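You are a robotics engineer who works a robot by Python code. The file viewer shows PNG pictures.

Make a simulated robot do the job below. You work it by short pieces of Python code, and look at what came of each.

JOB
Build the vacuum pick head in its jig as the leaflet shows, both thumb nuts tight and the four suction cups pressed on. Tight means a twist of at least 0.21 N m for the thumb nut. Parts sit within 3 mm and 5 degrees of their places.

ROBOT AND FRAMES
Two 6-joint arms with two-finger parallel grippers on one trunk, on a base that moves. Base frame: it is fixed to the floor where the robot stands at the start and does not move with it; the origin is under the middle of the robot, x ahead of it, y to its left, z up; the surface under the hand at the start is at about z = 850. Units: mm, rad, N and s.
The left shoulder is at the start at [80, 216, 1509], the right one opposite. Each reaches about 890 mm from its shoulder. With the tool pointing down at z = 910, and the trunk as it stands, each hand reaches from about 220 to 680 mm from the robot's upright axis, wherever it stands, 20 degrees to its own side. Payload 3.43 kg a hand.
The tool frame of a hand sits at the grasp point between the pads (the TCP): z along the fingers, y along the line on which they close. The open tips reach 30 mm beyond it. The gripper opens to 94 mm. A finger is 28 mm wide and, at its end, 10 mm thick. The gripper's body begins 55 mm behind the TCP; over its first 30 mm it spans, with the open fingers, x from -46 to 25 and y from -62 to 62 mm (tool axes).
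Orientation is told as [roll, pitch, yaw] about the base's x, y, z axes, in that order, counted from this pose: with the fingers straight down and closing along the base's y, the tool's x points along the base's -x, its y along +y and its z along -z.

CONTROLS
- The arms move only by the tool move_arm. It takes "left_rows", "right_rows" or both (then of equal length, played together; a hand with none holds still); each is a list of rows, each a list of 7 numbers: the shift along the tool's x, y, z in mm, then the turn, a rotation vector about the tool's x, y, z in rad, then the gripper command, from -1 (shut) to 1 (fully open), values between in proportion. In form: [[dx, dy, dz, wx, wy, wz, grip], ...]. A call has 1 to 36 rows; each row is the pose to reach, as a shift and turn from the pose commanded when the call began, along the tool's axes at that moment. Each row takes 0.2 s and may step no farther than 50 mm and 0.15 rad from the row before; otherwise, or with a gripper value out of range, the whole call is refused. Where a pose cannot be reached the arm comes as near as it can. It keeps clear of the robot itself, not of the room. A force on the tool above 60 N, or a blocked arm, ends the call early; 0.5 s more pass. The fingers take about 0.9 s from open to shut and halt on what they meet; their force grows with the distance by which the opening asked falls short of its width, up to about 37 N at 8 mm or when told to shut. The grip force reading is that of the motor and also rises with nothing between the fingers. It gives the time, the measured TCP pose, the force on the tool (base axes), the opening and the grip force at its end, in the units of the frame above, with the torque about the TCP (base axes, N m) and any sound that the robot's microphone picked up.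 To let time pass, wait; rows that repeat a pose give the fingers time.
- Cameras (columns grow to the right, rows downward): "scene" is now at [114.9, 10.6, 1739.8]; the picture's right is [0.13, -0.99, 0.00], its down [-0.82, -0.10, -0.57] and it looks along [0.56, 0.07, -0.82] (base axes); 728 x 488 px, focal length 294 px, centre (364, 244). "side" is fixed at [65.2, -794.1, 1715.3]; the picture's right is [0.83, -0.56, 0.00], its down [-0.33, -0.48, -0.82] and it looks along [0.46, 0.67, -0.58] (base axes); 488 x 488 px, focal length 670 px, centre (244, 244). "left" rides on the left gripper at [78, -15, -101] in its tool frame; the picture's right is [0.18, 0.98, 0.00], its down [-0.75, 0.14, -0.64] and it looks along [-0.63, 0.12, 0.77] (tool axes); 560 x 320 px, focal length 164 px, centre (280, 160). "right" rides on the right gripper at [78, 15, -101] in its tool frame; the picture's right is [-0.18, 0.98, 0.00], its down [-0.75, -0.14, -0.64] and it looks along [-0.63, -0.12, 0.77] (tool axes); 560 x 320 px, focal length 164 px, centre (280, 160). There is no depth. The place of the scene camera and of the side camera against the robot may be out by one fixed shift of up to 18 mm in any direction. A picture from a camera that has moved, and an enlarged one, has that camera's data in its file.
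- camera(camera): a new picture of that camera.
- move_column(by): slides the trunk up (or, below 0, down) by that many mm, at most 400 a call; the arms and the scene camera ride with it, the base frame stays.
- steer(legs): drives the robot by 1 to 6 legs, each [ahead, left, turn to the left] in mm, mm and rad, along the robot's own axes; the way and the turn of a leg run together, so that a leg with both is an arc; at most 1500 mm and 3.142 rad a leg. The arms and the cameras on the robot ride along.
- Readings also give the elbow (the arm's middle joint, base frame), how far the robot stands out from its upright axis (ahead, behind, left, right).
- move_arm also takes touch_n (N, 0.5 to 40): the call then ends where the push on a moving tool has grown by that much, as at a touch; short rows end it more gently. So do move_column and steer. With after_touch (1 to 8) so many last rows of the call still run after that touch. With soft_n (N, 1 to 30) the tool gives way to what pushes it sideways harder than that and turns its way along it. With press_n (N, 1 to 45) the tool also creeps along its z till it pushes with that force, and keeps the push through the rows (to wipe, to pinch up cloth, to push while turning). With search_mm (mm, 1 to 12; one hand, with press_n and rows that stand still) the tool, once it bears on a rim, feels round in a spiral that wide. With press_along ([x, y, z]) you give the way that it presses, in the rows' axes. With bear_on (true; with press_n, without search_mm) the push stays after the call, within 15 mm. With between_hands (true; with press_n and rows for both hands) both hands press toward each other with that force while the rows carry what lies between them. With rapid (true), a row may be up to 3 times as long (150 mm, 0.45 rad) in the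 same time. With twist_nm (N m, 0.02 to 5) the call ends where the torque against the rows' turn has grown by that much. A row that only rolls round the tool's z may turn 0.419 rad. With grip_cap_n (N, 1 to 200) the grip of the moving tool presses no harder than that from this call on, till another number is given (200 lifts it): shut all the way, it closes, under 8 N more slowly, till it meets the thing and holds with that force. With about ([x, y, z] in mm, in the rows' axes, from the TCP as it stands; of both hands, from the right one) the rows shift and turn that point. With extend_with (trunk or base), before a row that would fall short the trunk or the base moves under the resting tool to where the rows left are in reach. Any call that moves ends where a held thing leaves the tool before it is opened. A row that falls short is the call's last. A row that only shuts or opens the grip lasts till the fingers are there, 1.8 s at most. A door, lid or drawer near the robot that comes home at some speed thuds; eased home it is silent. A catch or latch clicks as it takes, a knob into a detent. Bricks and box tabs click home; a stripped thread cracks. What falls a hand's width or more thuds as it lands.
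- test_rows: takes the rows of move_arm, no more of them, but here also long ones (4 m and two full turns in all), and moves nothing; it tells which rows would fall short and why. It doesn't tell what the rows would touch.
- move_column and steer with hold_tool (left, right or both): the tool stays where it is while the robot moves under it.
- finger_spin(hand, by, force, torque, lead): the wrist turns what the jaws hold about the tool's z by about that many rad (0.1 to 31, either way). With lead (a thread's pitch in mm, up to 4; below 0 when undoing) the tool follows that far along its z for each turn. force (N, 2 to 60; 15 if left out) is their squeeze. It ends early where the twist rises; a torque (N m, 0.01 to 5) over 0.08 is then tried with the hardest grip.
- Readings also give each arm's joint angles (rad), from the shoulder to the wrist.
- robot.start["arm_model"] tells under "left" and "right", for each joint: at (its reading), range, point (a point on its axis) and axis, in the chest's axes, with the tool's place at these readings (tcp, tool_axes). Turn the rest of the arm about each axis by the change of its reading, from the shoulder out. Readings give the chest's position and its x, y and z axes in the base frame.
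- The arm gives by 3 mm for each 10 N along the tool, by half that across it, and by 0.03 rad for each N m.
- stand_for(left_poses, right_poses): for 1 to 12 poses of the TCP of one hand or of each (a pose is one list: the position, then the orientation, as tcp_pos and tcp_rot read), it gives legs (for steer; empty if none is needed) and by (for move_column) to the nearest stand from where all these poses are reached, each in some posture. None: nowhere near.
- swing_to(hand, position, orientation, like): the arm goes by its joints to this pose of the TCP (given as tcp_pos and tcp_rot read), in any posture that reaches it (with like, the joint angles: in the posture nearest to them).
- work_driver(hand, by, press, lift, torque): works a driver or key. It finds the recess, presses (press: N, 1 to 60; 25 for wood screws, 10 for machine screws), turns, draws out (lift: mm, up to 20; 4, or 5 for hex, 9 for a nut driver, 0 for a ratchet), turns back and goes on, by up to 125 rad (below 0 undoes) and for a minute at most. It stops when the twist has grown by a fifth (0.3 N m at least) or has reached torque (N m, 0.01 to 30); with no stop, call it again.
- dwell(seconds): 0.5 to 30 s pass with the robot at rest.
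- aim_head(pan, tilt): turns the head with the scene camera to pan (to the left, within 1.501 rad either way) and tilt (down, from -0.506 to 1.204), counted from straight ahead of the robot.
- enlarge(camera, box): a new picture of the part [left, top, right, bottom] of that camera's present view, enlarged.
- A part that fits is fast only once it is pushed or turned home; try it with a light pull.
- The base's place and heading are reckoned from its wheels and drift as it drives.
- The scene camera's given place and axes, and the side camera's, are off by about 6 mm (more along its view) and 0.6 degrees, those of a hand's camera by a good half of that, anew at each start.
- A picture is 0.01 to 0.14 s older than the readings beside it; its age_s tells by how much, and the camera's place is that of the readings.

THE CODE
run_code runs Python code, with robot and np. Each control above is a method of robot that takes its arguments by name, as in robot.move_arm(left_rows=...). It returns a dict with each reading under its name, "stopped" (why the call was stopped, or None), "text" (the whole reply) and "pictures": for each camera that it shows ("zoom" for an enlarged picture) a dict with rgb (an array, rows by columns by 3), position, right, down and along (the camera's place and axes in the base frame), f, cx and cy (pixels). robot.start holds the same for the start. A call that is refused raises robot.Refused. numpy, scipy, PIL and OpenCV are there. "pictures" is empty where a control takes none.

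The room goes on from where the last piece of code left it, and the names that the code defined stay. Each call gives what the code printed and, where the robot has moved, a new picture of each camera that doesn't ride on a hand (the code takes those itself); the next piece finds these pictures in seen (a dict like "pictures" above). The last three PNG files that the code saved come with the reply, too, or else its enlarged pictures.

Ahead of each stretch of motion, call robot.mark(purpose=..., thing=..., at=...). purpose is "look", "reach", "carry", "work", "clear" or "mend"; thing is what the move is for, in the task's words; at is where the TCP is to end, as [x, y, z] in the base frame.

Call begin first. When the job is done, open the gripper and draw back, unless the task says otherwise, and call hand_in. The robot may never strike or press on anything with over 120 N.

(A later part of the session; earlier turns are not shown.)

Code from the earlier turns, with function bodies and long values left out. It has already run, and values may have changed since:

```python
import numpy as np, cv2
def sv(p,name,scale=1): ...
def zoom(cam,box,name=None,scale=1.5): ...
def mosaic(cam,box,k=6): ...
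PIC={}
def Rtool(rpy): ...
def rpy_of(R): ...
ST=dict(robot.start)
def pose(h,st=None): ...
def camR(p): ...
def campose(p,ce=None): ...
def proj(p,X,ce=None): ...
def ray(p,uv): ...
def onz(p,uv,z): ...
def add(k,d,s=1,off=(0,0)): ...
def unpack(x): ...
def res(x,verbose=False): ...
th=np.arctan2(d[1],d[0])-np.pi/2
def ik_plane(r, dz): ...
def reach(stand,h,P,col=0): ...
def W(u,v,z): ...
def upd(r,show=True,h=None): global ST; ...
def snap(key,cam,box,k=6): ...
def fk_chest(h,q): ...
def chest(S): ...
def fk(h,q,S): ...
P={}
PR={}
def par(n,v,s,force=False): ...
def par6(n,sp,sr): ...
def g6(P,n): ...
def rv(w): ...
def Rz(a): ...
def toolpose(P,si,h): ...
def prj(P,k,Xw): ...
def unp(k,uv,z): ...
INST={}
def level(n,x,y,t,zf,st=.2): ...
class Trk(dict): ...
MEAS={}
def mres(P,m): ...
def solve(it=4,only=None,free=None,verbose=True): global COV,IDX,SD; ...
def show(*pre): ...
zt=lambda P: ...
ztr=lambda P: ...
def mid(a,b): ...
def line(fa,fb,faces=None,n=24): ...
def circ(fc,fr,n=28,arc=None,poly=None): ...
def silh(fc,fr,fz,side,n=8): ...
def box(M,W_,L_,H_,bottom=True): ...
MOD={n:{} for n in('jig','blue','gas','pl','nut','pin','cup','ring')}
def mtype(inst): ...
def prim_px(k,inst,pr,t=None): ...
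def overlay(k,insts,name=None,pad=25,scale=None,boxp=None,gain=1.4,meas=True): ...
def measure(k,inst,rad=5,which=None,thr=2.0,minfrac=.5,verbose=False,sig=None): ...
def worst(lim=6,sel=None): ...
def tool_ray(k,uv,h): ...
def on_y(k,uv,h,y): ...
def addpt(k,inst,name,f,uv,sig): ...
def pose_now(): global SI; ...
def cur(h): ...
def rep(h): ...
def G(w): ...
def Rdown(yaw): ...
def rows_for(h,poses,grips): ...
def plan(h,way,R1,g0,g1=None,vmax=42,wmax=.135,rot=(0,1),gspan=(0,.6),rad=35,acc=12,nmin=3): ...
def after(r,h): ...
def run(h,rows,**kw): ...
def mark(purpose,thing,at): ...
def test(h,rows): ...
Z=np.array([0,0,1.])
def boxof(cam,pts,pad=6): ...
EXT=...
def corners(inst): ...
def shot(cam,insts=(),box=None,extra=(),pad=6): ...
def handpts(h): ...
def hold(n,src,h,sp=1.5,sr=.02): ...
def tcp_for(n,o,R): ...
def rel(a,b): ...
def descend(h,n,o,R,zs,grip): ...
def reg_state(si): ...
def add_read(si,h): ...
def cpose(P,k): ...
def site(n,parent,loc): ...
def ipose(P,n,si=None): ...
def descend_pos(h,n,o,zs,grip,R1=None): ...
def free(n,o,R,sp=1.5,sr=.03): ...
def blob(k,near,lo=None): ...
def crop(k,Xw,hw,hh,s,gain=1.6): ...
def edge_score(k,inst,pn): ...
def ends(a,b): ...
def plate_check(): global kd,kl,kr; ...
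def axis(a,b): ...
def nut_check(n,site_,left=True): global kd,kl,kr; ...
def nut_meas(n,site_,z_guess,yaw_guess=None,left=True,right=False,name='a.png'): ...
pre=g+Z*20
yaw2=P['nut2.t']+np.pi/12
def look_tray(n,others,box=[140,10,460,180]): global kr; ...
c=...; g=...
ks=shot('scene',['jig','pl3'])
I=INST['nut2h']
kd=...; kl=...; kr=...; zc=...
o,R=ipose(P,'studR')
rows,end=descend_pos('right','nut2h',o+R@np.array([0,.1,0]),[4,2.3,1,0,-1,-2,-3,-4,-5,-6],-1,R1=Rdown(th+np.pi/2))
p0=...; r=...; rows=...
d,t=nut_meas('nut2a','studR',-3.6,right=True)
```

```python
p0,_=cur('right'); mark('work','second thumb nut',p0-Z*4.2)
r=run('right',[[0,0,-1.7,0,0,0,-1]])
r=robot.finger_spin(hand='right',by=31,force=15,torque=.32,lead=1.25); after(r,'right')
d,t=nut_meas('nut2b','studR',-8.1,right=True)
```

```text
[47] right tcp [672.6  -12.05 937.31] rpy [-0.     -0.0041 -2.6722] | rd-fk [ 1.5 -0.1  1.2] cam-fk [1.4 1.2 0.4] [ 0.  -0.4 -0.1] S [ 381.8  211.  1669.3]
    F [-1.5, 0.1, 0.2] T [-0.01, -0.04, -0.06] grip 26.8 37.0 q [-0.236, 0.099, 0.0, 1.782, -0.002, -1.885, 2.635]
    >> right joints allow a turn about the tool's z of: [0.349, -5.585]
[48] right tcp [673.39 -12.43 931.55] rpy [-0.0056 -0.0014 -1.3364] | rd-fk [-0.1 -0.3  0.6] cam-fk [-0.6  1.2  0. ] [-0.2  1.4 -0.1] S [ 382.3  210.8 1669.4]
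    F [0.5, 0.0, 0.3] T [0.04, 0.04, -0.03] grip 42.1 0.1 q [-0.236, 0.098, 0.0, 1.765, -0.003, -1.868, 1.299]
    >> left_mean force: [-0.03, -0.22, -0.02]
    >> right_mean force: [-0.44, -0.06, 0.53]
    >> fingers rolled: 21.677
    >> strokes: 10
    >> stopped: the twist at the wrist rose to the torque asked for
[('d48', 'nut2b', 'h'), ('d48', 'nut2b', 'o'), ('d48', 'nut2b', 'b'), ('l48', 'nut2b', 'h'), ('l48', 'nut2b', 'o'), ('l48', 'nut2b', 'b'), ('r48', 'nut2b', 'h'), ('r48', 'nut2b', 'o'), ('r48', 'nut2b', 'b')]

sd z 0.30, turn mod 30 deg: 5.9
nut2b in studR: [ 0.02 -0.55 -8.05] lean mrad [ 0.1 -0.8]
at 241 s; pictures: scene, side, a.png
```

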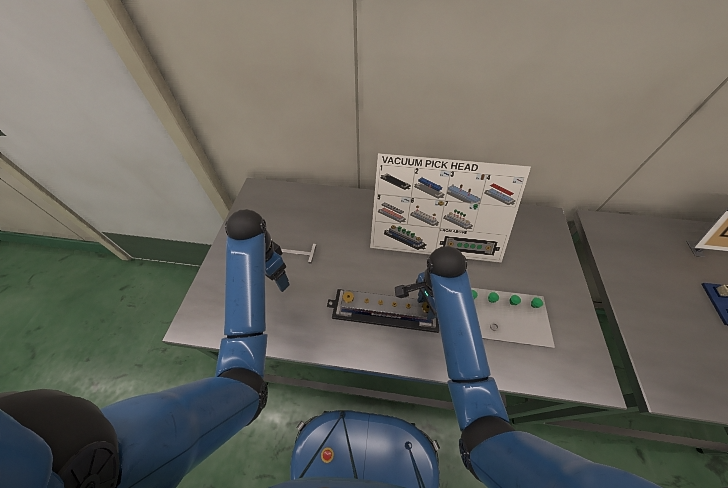

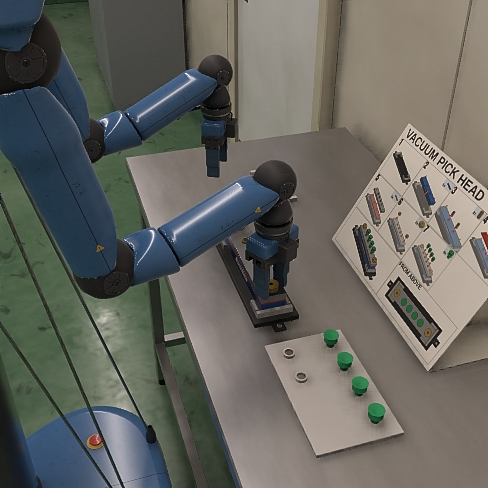

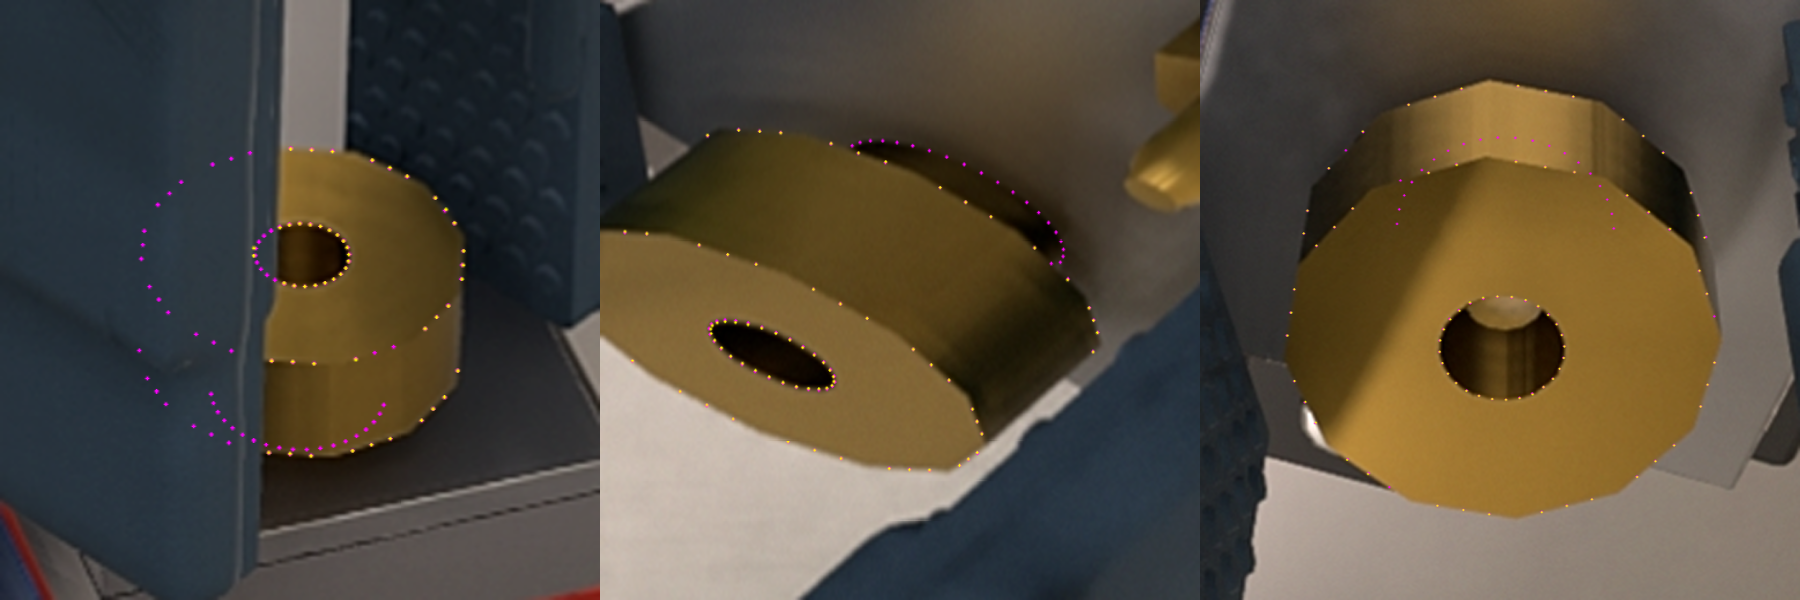

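```python
yawc=th-np.pi/2; GZ=38
par('u.Rm',12.5,1);par('u.zm',13.5,2)
MOD['cup']['m']=circ(lambda P:(0,0,P['u.zm']),lambda P:P['u.Rm'],40,arc=1)
for rad in(6,3):
    for i in('cup1','cup2','cup3','cup4'): measure('d11b',i,rad,'m',thr=1.5)
    for k,L in(('r14',('cup1','cup2','cup4')),('l0',('cup1','cup2'))):
        for i in L: measure(k,i,rad,'m|b',thr=1.5)
    solve(2,verbose=False)
show('u.'); sv(np.hstack([cv2.resize(overlay(k,['cup2'],pad=20,scale=4),(600,600),interpolation=cv2.INTER_AREA) for k in('d11b','r14','l0')]),'b.png')
def goto_cup(n,label,others,zc=958):
    o,R=ipose(P,n); g=o+Z*GZ; pre=g+Z*26; p0,_=cur('right')
    rows=plan('right',[np.r_[p0[:2],zc],np.r_[g[:2],max(zc-12,950)],pre],Rdown(yawc),G(44),rad=24,acc=10,rot=(.1,.9))
    mark('reach',label,g)
    r=run('right',rows)
    c,d=look_tray(n,others,box=[100,0,480,190])
    if c>=1 and np.hypot(*d[:2])<4 and not r['stopped']:
        o,R=ipose(P,n); g=o+Z*GZ
        r=run('right',plan('right',[g],Rdown(yawc),G(44),acc=8))
        c,d=look_tray(n,others,box=[100,0,480,190])
    return c,d
c,d=goto_cup('cup1','first suction cup',['ring1','ring2','cup2','cup3'])
```

```text
u.H=25.92(0.05), u.R=13.97(0.01), u.rs=6.97(0.03), u.Rm=12.42(0.04), u.zm=12.40(0.08)
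[49] right tcp [ 701.85 -158.39  921.35] rpy [-0.0022 -0.0028 -1.8602] | rd-fk [ 2.  -0.5 -0. ] cam-fk [0.9 2.6 1.1] [ 0.4 -1.4  2.4] S [ 382.2  210.8 1669.4]
    F [-0.1, 0.0, 0.0] T [0.0, 0.0, -0.02] grip 45.1 0.1 q [0.096, 0.253, 0.0, 1.529, -0.003, -1.784, 1.491]
    >> right joints allow a turn about the tool's z of: [1.396, -4.363]

[49] right tcp [ 702.26 -157.73  921.45] rpy [-0.0023 -0.0028 -1.8593] | rd-fk [ 2.  -0.5 -0. ] cam-fk [0.9 2.6 1.1] [ 0.4 -1.4  2.4] S [ 382.2  210.8 1669.4]
    F [-0.1, 0.0, 0.0] T [0.0, 0.0, -0.02] grip 45.1 0.1 q [0.096, 0.253, 0.0, 1.529, -0.003, -1.784, 1.491]
cup1 in Tr: [-0.17 -0.09 64.51] lean mrad [-2.8 -2.3]
[50] right tcp [ 701.64 -158.01  894.58] rpy [-0.002  -0.0018 -1.8578] | rd-fk [ 0.8  0.5 -0.5] cam-fk [0.1 0.5 0.3] [-1.8  1.  -0.8] S [ 382.1  210.9 1669.4]
    F [-0.4, -0.4, -0.7] T [0.01, -0.03, 0.02] grip 45.1 0.1 q [0.096, 0.248, 0.0, 1.452, -0.002, -1.702, 1.489]
    >> right joints allow a turn about the tool's z of: [1.396, -4.363]

[50] right tcp [ 700.93 -157.87  894.25] rpy [-0.0022 -0.0016 -1.8577] | rd-fk [ 0.8  0.5 -0.5] cam-fk [0.1 0.5 0.3] [-1.8  1.  -0.8] S [ 382.1  210.9 1669.4]
    F [-0.4, -0.4, -0.7] T [0.01, -0.03, 0.02] grip 45.1 0.1 q [0.096, 0.248, 0.0, 1.452, -0.002, -1.702, 1.489]
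cup1 in Tr: [ 0.22  1.12 37.3 ] lean mrad [-1.6 -2.2]
at 245 s; pictures: scene, side, b.png, a.png
```

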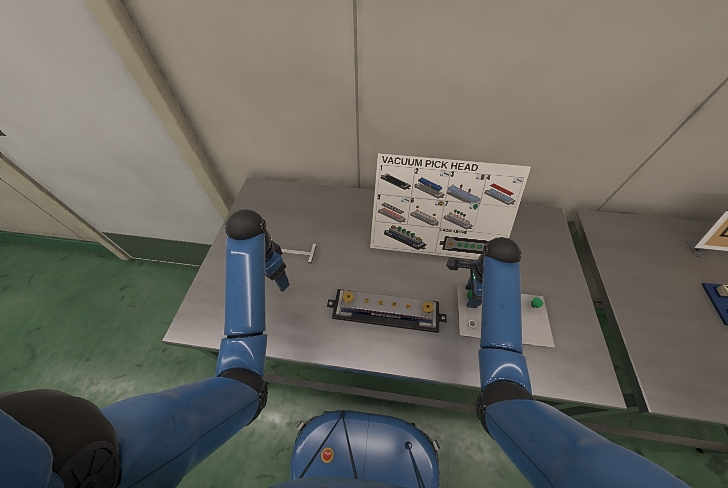

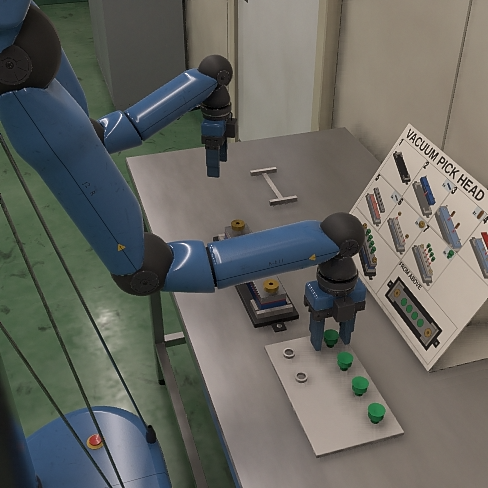

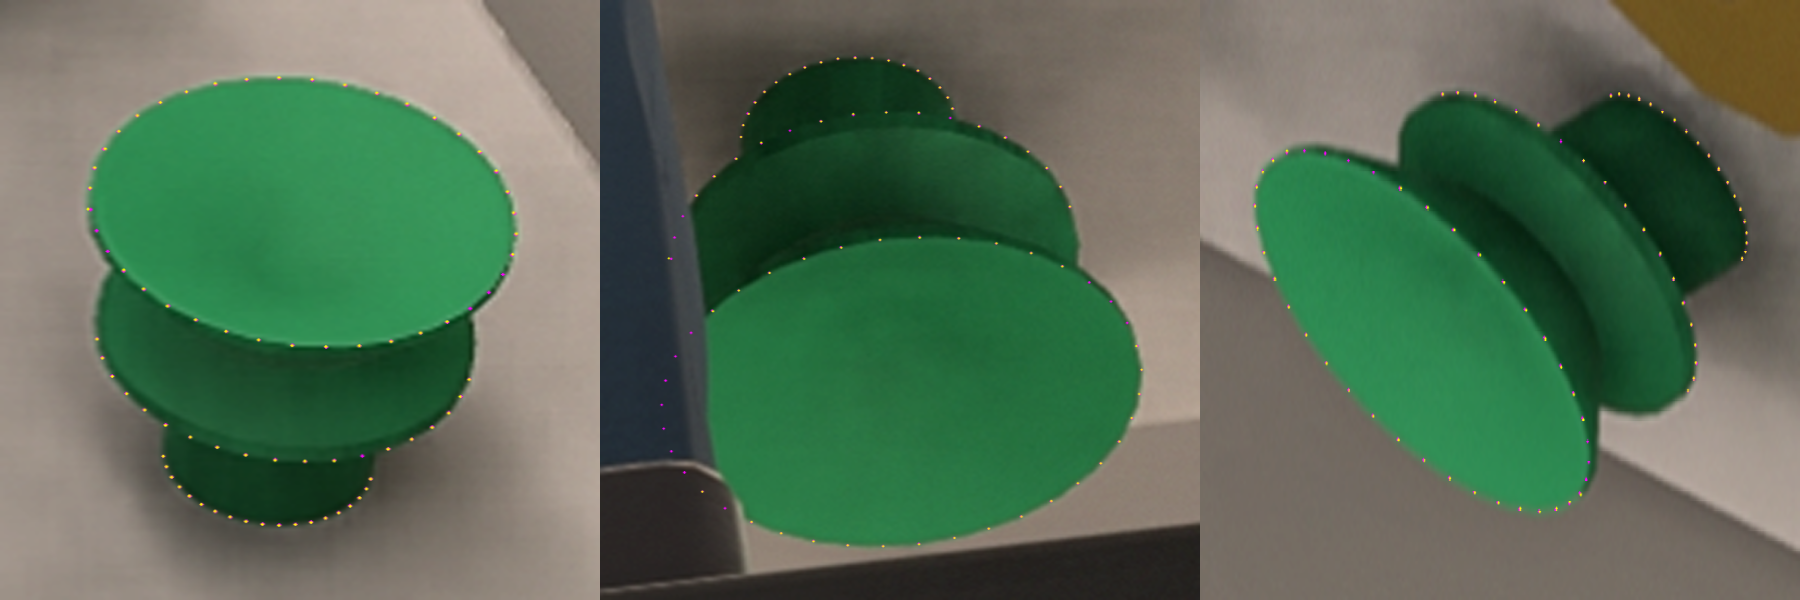

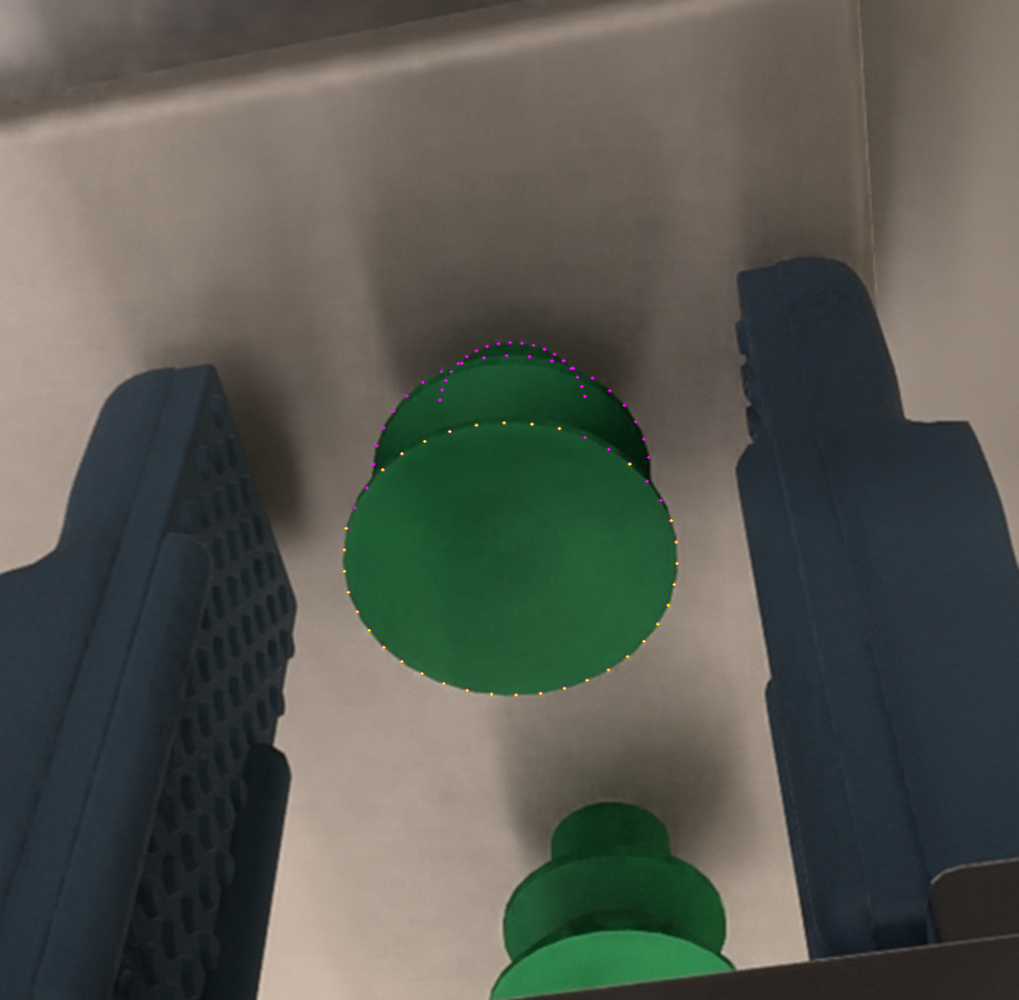

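```python
def replate(new,old):
    o,R=ipose(P,old); free(new,o,R,[.6,.6,.1],[.0005,.001,.004])
    for i in range(4): site(f'barb{i}',new,lambda P,i=i:(0,(i-1.5)*P['p.bs'],P['p.H']+P['p.bh']))
replate('pl4','pl3')
kl=shot('left',box=[0,60,260,230]); ks=shot('scene',['jig','pl4']); kd=shot('side',['jig','pl4'])
for rad in (5,3):
    measure(kl,'jig',rad,'e[ob]1|s[ob]1-1'); measure(kl,'pl4',rad,'bt[23]|tl1.*')
    measure(ks,'jig',3,'eo.*|s[ob].*-1');measure(ks,'pl4',2,'bt.*|te1')
    measure(kd,'pl4',3,'be-1'); measure(kd,'jig',3,'e[ob]-1|s[ob]-1-1')
    solve(2,verbose=False)
worst(6,sel=lambda k:k[0] in(ks,kd,kl)); ends('pl4','jig')
def grip_and_carry(n,label,barb,d,zc=966):
    hold(n+'h',n,'right',1.,.04); I=INST[n+'h']; INST[n+'h']=(I[0],I[1],I[2]*[1,0,1],I[3])
    mark('reach',label,cur('right')[0]); y=float(d[1]*.8)
    r=run('right',([[0,y,0,0,0,0,G(40)]] if abs(y)>.4 else [])+[[0,y if abs(y)>.4 else 0,0,0,0,0,-1]])
    if not(20<ST['right_grip_width']<30) or r['stopped']: return False
    o,R=ipose(P,barb); p1=o+Z*(I[2][2]+4); p0,_=cur('right')
    rows=plan('right',[np.r_[p0[:2],zc],np.r_[p1[:2],zc],p1],Rdown(yawc),-1,rad=30)
    mark('carry',label,p1)
    r=run('right',rows); return not r['stopped']
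ok=grip_and_carry('cup1','first suction cup','barb3',d)
kr=shot('right',box=[150,0,400,190]); kl=shot('left',box=[0,60,260,260]); kd=shot('side',['jig','pl4','cup1h'])
overlay(kr,['pl4','cup1h','jig'],'a.png',pad=100);overlay(kl,['cup1h','pl4'],'b.png');overlay(kd,['pl4','cup1h'],'c.png')
```

```text
pl4 in jig: [ 0.8  -0.75 36.72] mrad [0.4 0.7 0.7]
   at left stud [ 0.72 -0.75 36.76] at right stud [ 0.88 -0.75 36.68]
[51] right tcp [ 701.92 -157.76  894.42] rpy [ 0.0061 -0.0005 -1.8576] | rd-fk [ 0.5 -1.1 -0.1] cam-fk [ 0.6  0.5 -0.6] [-1.8 -0.4  1.5] S [ 382.   210.9 1669.4]
    F [0.3, 1.5, 0.1] T [-0.02, -0.03, -0.02] grip 25.8 36.5 q [0.096, 0.244, 0.0, 1.457, 0.0, -1.695, 1.489]
    >> right joints allow a turn about the tool's z of: [1.396, -4.363]
[52] right tcp [721.78 144.58 954.26] rpy [ 0.0007  0.0041 -1.8667] | rd-fk [1.  0.  0.5] cam-fk [0.4 0.6 0.9] [-1.2  1.1  0.4] S [ 382.3  210.8 1669.4]
    F [0.0, -0.7, -0.7] T [0.03, -0.03, 0.0] grip 25.8 37.1 q [-0.588, 0.298, 0.0, 1.569, 0.003, -1.864, 2.183]
    >> right joints allow a turn about the tool's z of: [0.698, -5.061]
at 249 s; pictures: scene, side, a.png, b.png, c.png
```

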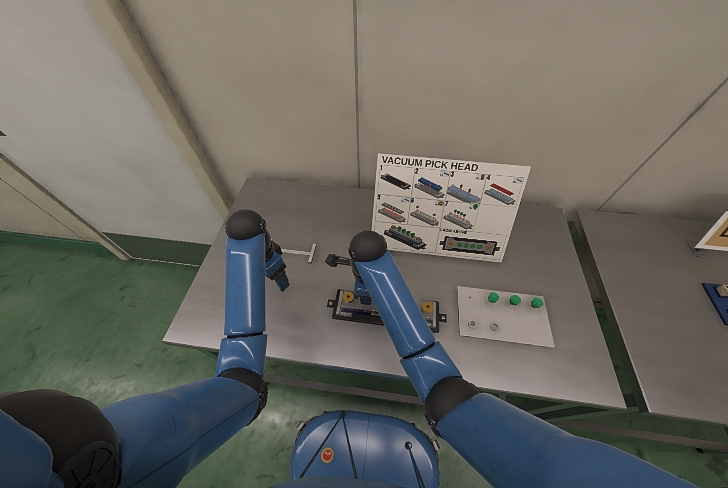

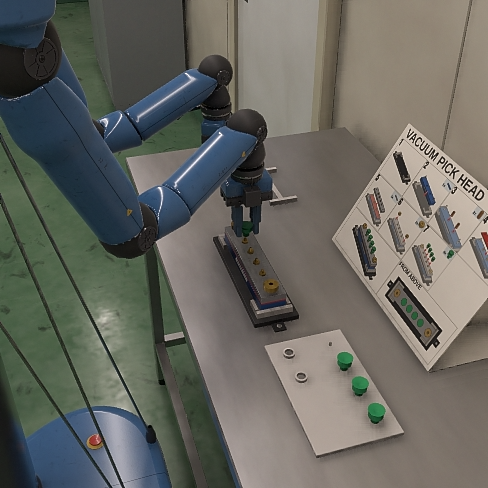

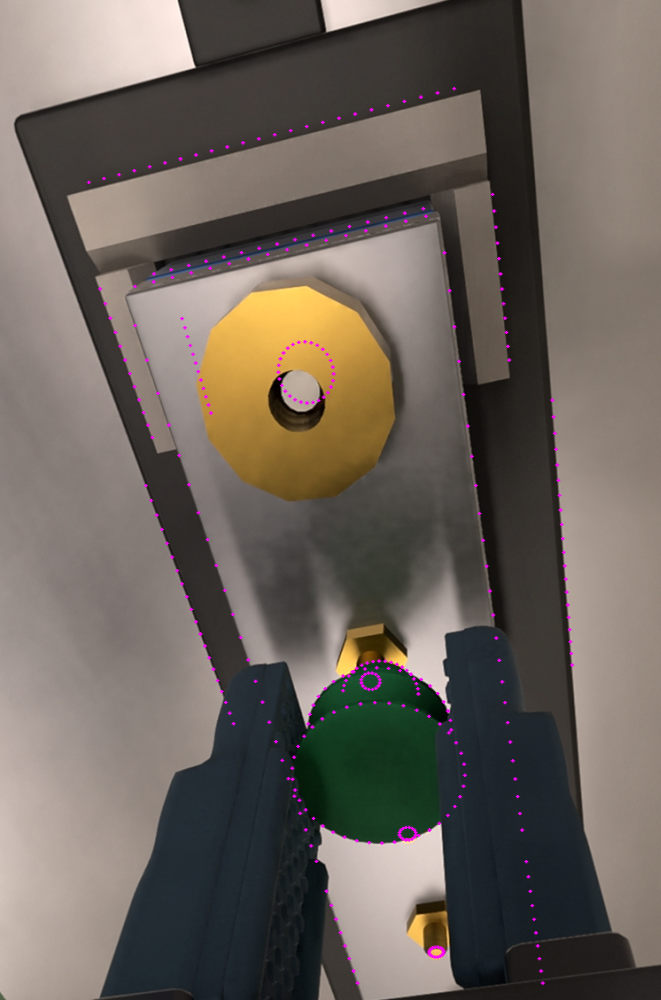

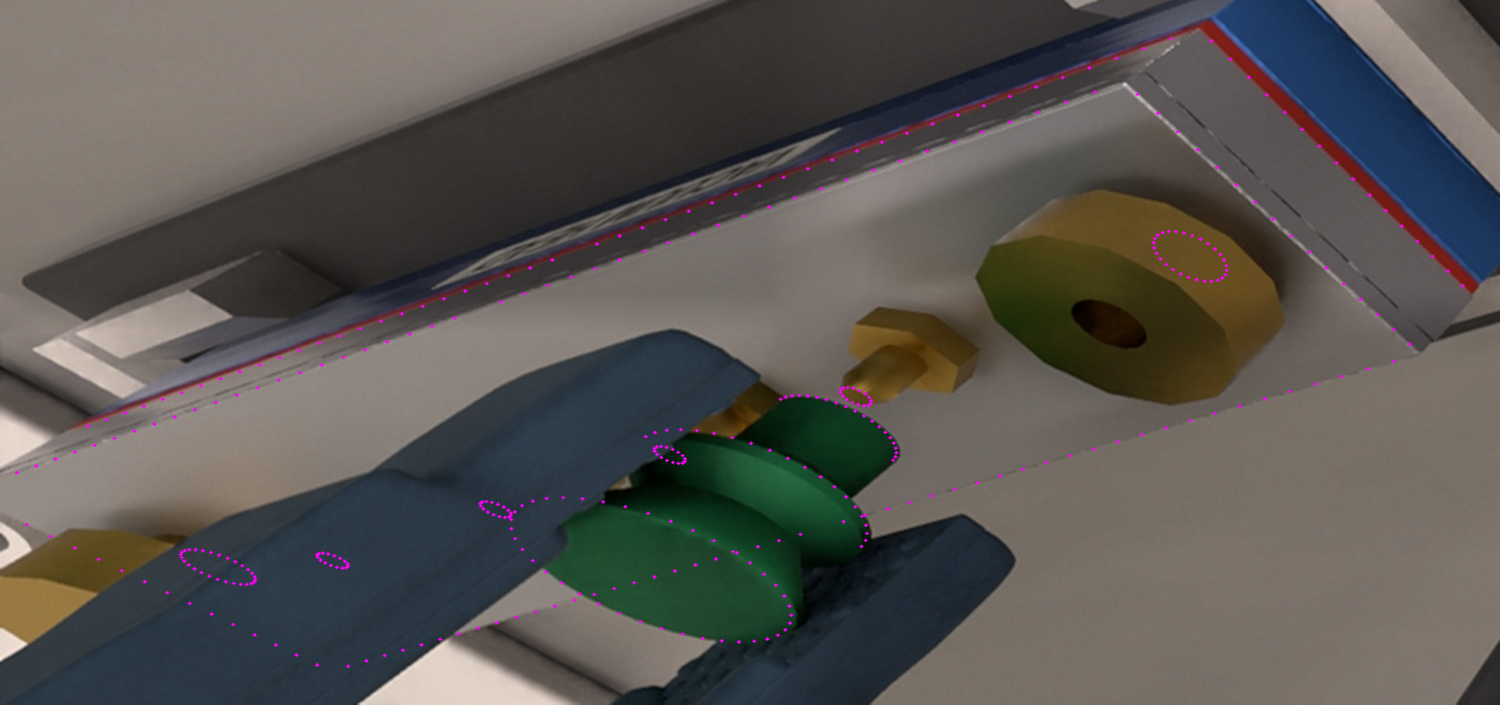

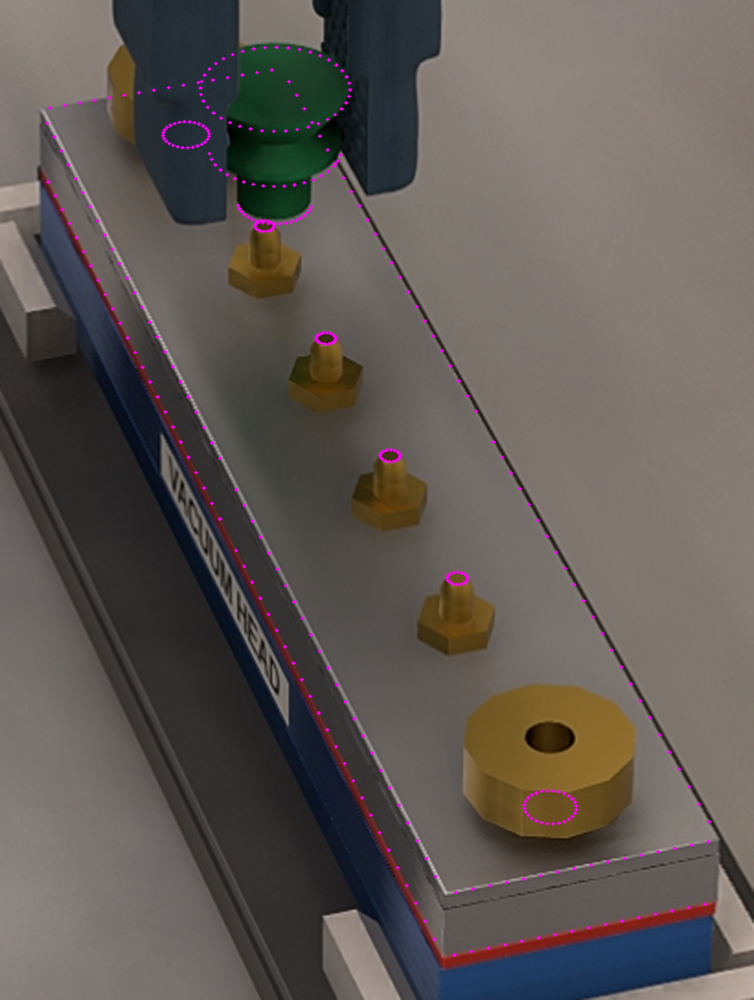

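```python
def cup_fit(n,barb,pl,rads=(10,5,3),usel=True):
    for rad in rads:
        measure(kr,'jig',rad,'L.*|eo1|so1.*',minfrac=.45); measure(kr,n,min(rad,6),'t|m',minfrac=.4,thr=1.2)
        if rad<6: measure(kr,pl,rad,'tl.?11',minfrac=.4)
        measure(kl,'jig',min(rad,4),'e[ob]1|s[ob]1-1')
        if usel: measure(kl,n,min(rad,8),usel if isinstance(usel,str) else 't|m|b',minfrac=.4,thr=1.2)
        measure(kd,n,min(rad,5),'t|m|b',minfrac=.4,thr=1.2); measure(kd,'jig',3,'e[ob]-1|s[ob]-1-1'); measure(kd,pl,2,'be-1')
        solve(2,verbose=False)
    print([k[0]+k[2] for k in MEAS if k[1]==n and k[0] in(kr,kl,kd)]); worst(5,sel=lambda k:k[0] in(kd,kl,kr))
    def tile(k):
        c=prj(P,k,ipose(P,barb)[0]+Z*8); s={'r':190,'l':140,'d':90}[k[0]]; H,W_=PIC[k]['rgb'].shape[:2]; l=int(np.clip(c[0]-s,0,W_-2*s)); t=int(np.clip(c[1]-s,0,H-2*s))
        return overlay(k,[n],boxp=[l,t,l+2*s,t+2*s],scale=600/(2*s))[:599,:599]
    sv(np.hstack([tile(k) for k in(kr,kl,kd)]),'a.png')
    axis(n,'Tr'); return axis(n,barb)
measure(kd,'pl4',2,'bt[012]')
d,t=cup_fit('cup1h','barb3','pl4')
# hex shoulder
MOD['hex']={'t':circ(lambda P:(0,0,P['p.hh']),lambda P:P['p.hR'],poly=6),'b':circ(lambda P:(0,0,0),lambda P:P['p.hR'],poly=6,arc=1)}; EXT['hex']=(9,9,5)
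o,R=ipose(P,'pl0'); free('hex1',o+R@np.array([0,-19,P['p.H']]),Rz(0),[.2,.2,.1],[1e-4,1e-4,1.])
sc=[]
for a in np.radians(np.arange(0,60,1.)):
    for hr in(7.2,7.5,7.8):
        P['hex1.5']=a;P['p.hR']=hr; sc.append((edge_score('l27','hex1','t')+edge_score('l9','hex1','t')+edge_score('l9','hex1','b'),a,hr))
_,P['hex1.5'],P['p.hR']=max(sc)
for rad in(5,3):
    for k in('l27','l9','l28'): measure(k,'hex1',rad,minfrac=.4)
    solve(2,verbose=False)
show('p.h','p.bh'); overlay('l9',['hex1'],'b.png',pad=60)
```

```text
['r52t', 'r52m', 'l52t', 'l52b', 'l52m', 'd52t', 'd52b', 'd52m']

cup1h in Tr: [ 0.26 -0.11 37.12] lean mrad [-0.6  5.5]
cup1h in barb3: [1.91 0.61 5.51] lean mrad [ 4.9 -5.5]
p.hR=7.21(0.03), p.hh=3.99(0.10)
p.bh=12.26(0.04)
at 249 s; pictures: a.png, b.png
```

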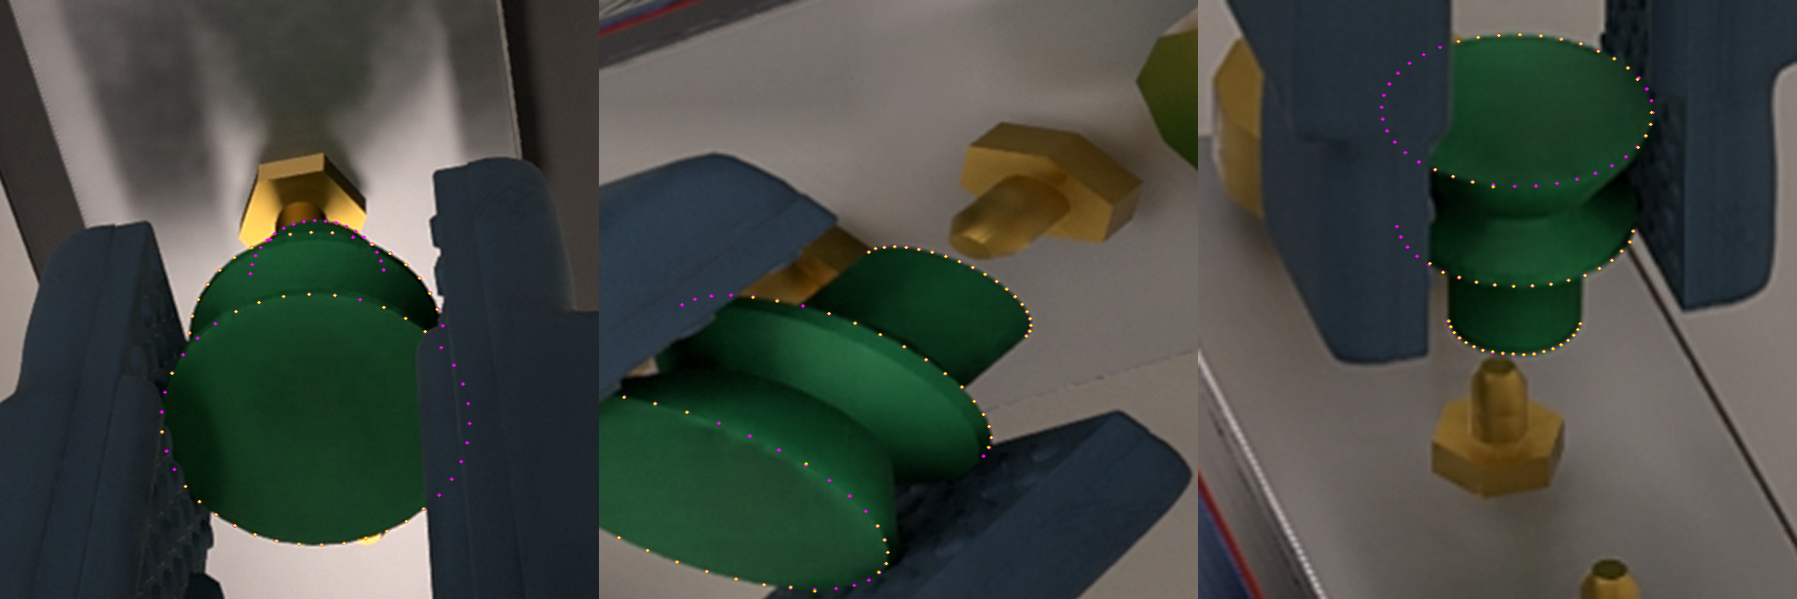

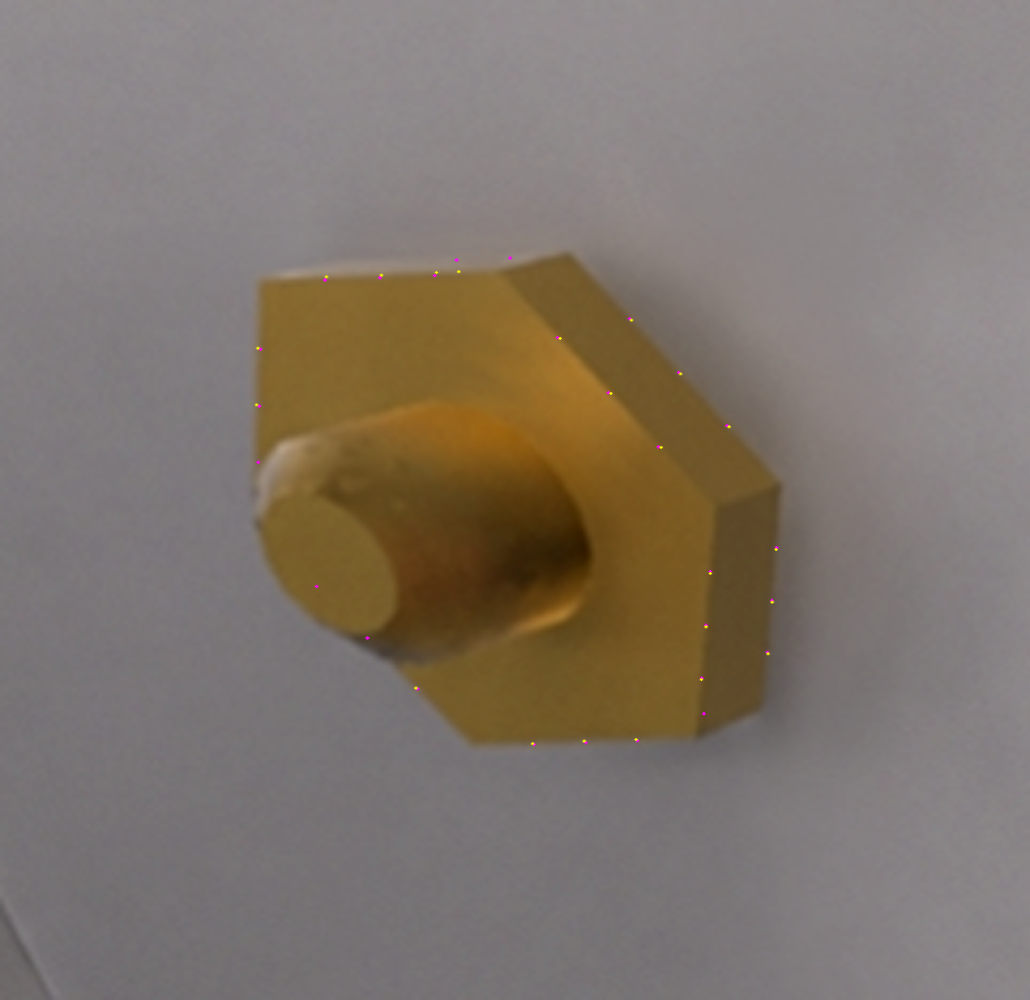

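```python
def set_on(n,barb,label,d,gain=.85):
    o,R=ipose(P,barb); z=d[2]
    zs=[z-(z-.8)*f for f in(.35,.7,1)]+list(np.arange(-.2,-10.5,-1.1))
    rows,end=descend_pos('right',n,o+R@np.r_[d[:2]*(1-gain),0],zs,-1,R1=Rdown(yawc))
    mark('carry',label,end+Z*2)
    r=run('right',rows,touch_n=4); return axis(n,barb)
def cup_look(n,barb,pl,**kw):
    global kr,kl,kd
    kr=shot('right',box=[150,0,400,190]); kl=shot('left',box=[0,60,260,260]); kd=shot('side',['jig',pl,n])
    return cup_fit(n,barb,pl,**kw)
set_on('cup1h','barb3','first suction cup',d)
hold('cup1i','cup1h','right',.5,.02)
d,t=cup_look('cup1i','barb3','pl4')
```

```text
[53] right tcp [720.21 145.31 941.6 ] rpy [-0.0016 -0.0047 -1.8584] | rd-fk [ 0.5  0.1 -0.1] cam-fk [0.9 1.5 0.8] [ 1.3 -1.   0.1] S [ 382.1  210.9 1669.4]
    F [-0.6, 0.0, -2.3] T [-0.05, -0.26, 0.0] grip 25.8 36.9 q [-0.593, 0.293, 0.0, 1.536, -0.003, -1.833, 2.178]
    >> right joints allow a turn about the tool's z of: [0.698, -5.061]
    >> heard: snap
    >> stopped in row 13 (right hand): the force on the tool changed by as much as was asked; the commanded pose now lies on the row's line, as far along as the tool got
cup1h in barb3: [-0.06 -0.34 -7.39] lean mrad [6.6 4.6]
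['r53t', 'r53m', 'l53t', 'l53b', 'l53m', 'd53t', 'd53b', 'd53m']
('l53', 'cup1i', 'm') chi2 7.2 mean -0.3; 
cup1i in Tr: [ 0.3  -0.1  37.19] lean mrad [-1.7  4.4]
cup1i in barb3: [-0.04 -0.03 -7.86] lean mrad [5.9 3. ]
at 252 s; pictures: scene, side, a.png
```

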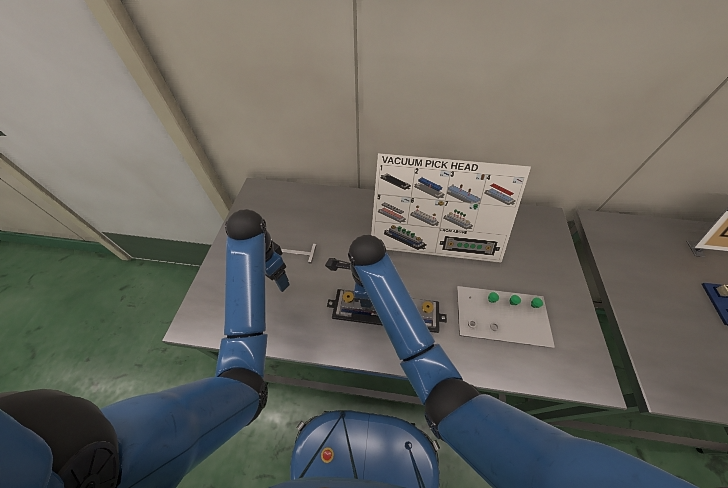

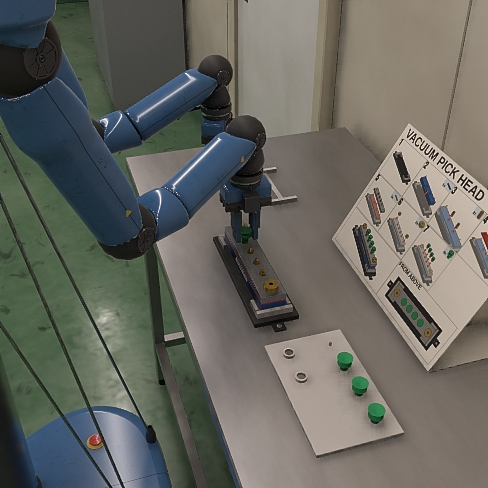

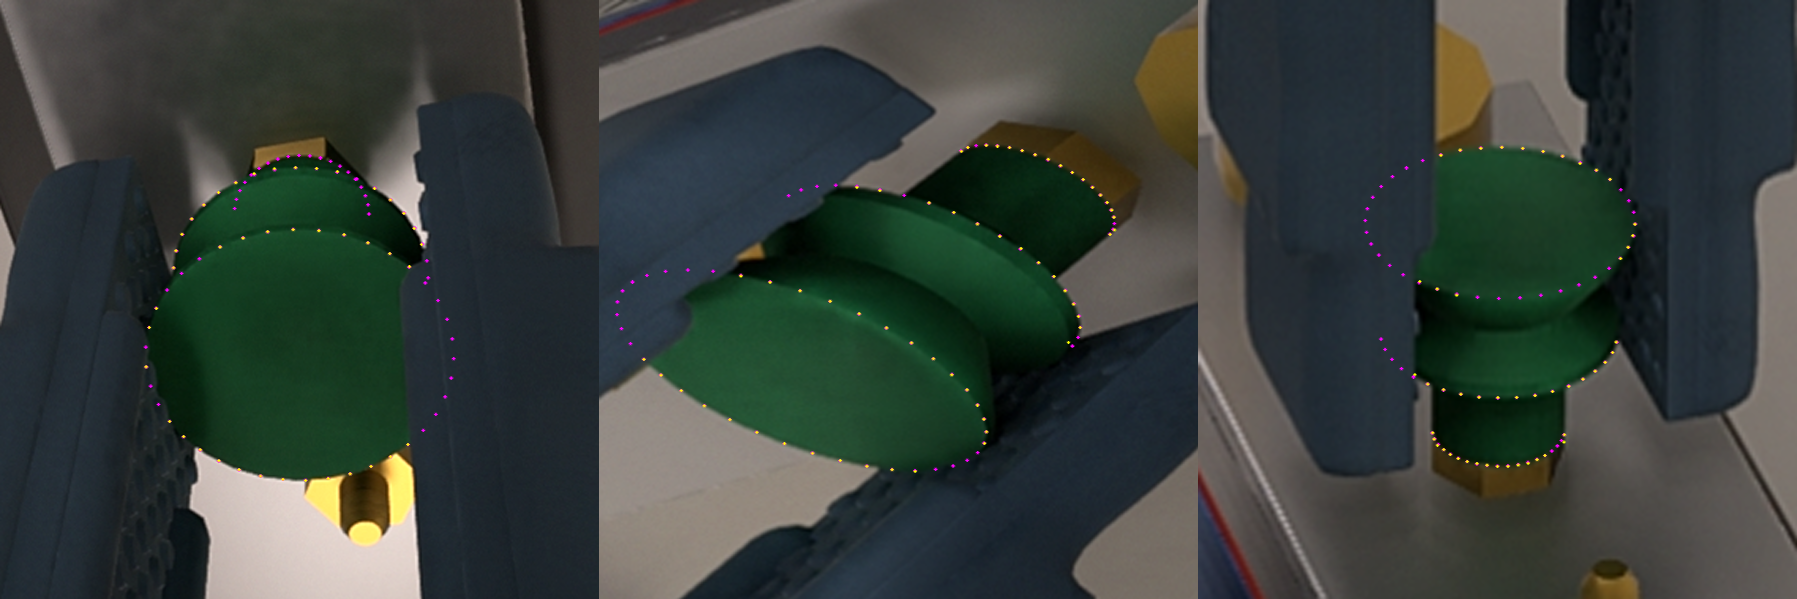

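```python
p0,_=cur('right'); mark('work','first suction cup',p0)
r=run('right',[[0,0,0,0,0,0,-1]]*3,press_n=12); axis('cup1i','barb3')
Fz=ST['right_wrist_force'][2]; up=(Fz+5)*.3
r=run('right',[[0,0,-up*f,0,0,0,-1] for f in(.5,.85,1,1,1)]); axis('cup1i','barb3')
hold('cup1j','cup1i','right',.5,.02)
d,t=cup_look('cup1j','barb3','pl4')
```

```text
[54] right tcp [720.47 145.24 941.37] rpy [-0.001  -0.0049 -1.8575] | rd-fk [0.1 0.2 0.1] cam-fk [0.5 1.5 0.9] [ 1.3 -1.4 -0.8] S [ 379.9  210.9 1669.7]
    F [-3.8, -1.6, 13.6] T [-0.07, -0.05, 0.02] grip 25.8 36.7 q [-0.592, 0.297, 0.0, 1.527, -0.003, -1.829, 2.176]
    >> left_mean force: [0.43, -0.15, -0.23]
    >> right_mean force: [-2.74, -1.28, 10.42]
    >> right joints allow a turn about the tool's z of: [0.698, -5.061]
cup1i in barb3: [ 0.22 -0.29 -7.64] lean mrad [5.1 3.7]
[55] right tcp [720.24 145.44 941.08] rpy [-0.0012 -0.0047 -1.8583] | rd-fk [ 0.4 -0.   0.4] cam-fk [0.8 1.4 1.2] [ 1.1 -1.  -0.1] S [ 381.8  211.  1669.4]
    F [-1.9, 0.2, -0.3] T [-0.02, -0.22, 0.01] grip 25.8 37.4 q [-0.593, 0.293, 0.0, 1.534, -0.003, -1.831, 2.178]
    >> left_mean force: [0.18, -0.02, -0.27]
    >> right_mean force: [-2.21, 0.34, 0.46]
    >> right joints allow a turn about the tool's z of: [0.698, -5.061]
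cup1i in barb3: [-0.06 -0.16 -7.93] lean mrad [5.3 3.4]
['r55t', 'r55m', 'l55t', 'l55b', 'l55m', 'd55t', 'd55b', 'd55m']
('l55', 'cup1j', 'm') chi2 8.1 mean -0.4; 
cup1j in Tr: [ 0.32 -0.08 37.18] lean mrad [-1.7  2.7]
cup1j in barb3: [-0.06 -0.   -7.91] lean mrad [3.5 3.3]
at 254 s; pictures: scene, side, a.png
```

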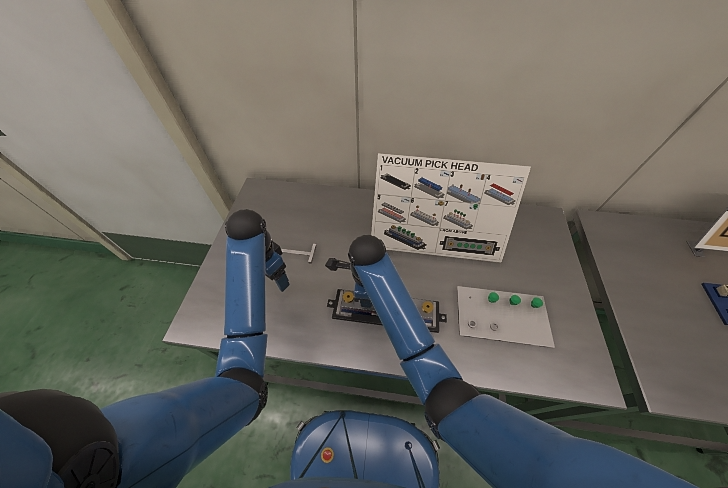

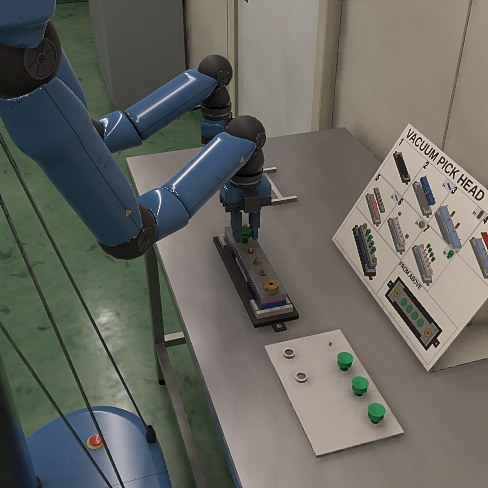

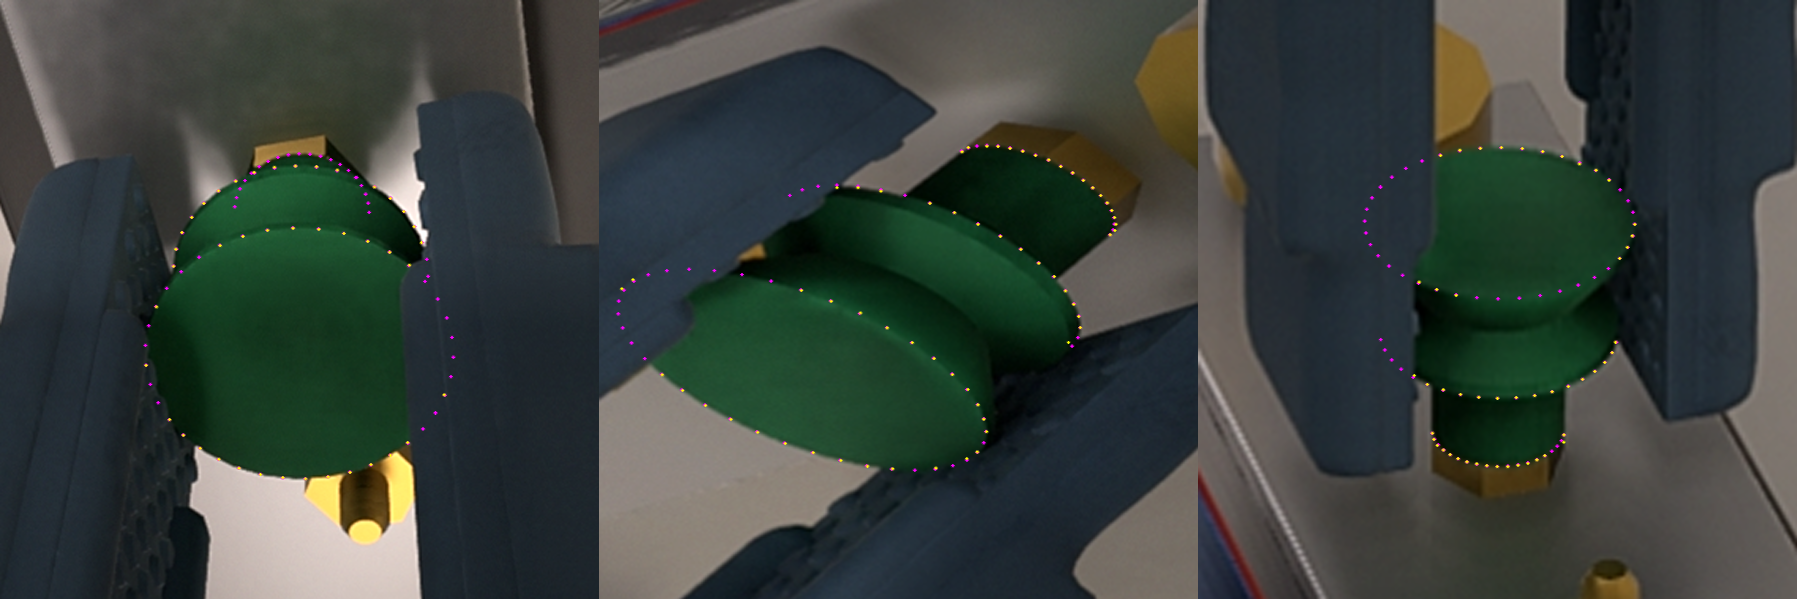

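```python
mark('work','first suction cup',p0)
r=run('right',[[0,0,-z,0,0,0,-1] for z in(1.4,2.2,2.2,2.2)]); axis('cup1j','barb3')
```

```text
[56] right tcp [720.95 145.28 941.75] rpy [-0.003  -0.0046 -1.8571] | rd-fk [-0.   0.  -0.1] cam-fk [-0.  1. -0.] [ 0.8  1.  -0.8] S [ 382.4  211.  1669.3]
    F [-0.8, 1.0, -4.5] T [-0.02, -0.14, 0.01] grip 25.8 37.3 q [-0.592, 0.295, 0.0, 1.534, -0.002, -1.834, 2.176]
    >> left_mean force: [-0.27, 0.03, 0.03]
    >> right_mean force: [-0.6, -0.04, -4.43]
    >> right joints allow a turn about the tool's z of: [0.698, -5.061]
cup1j in barb3: [ 0.61 -0.09 -7.26] lean mrad [5.4 3.5]
at 255 s; pictures: scene, side
```

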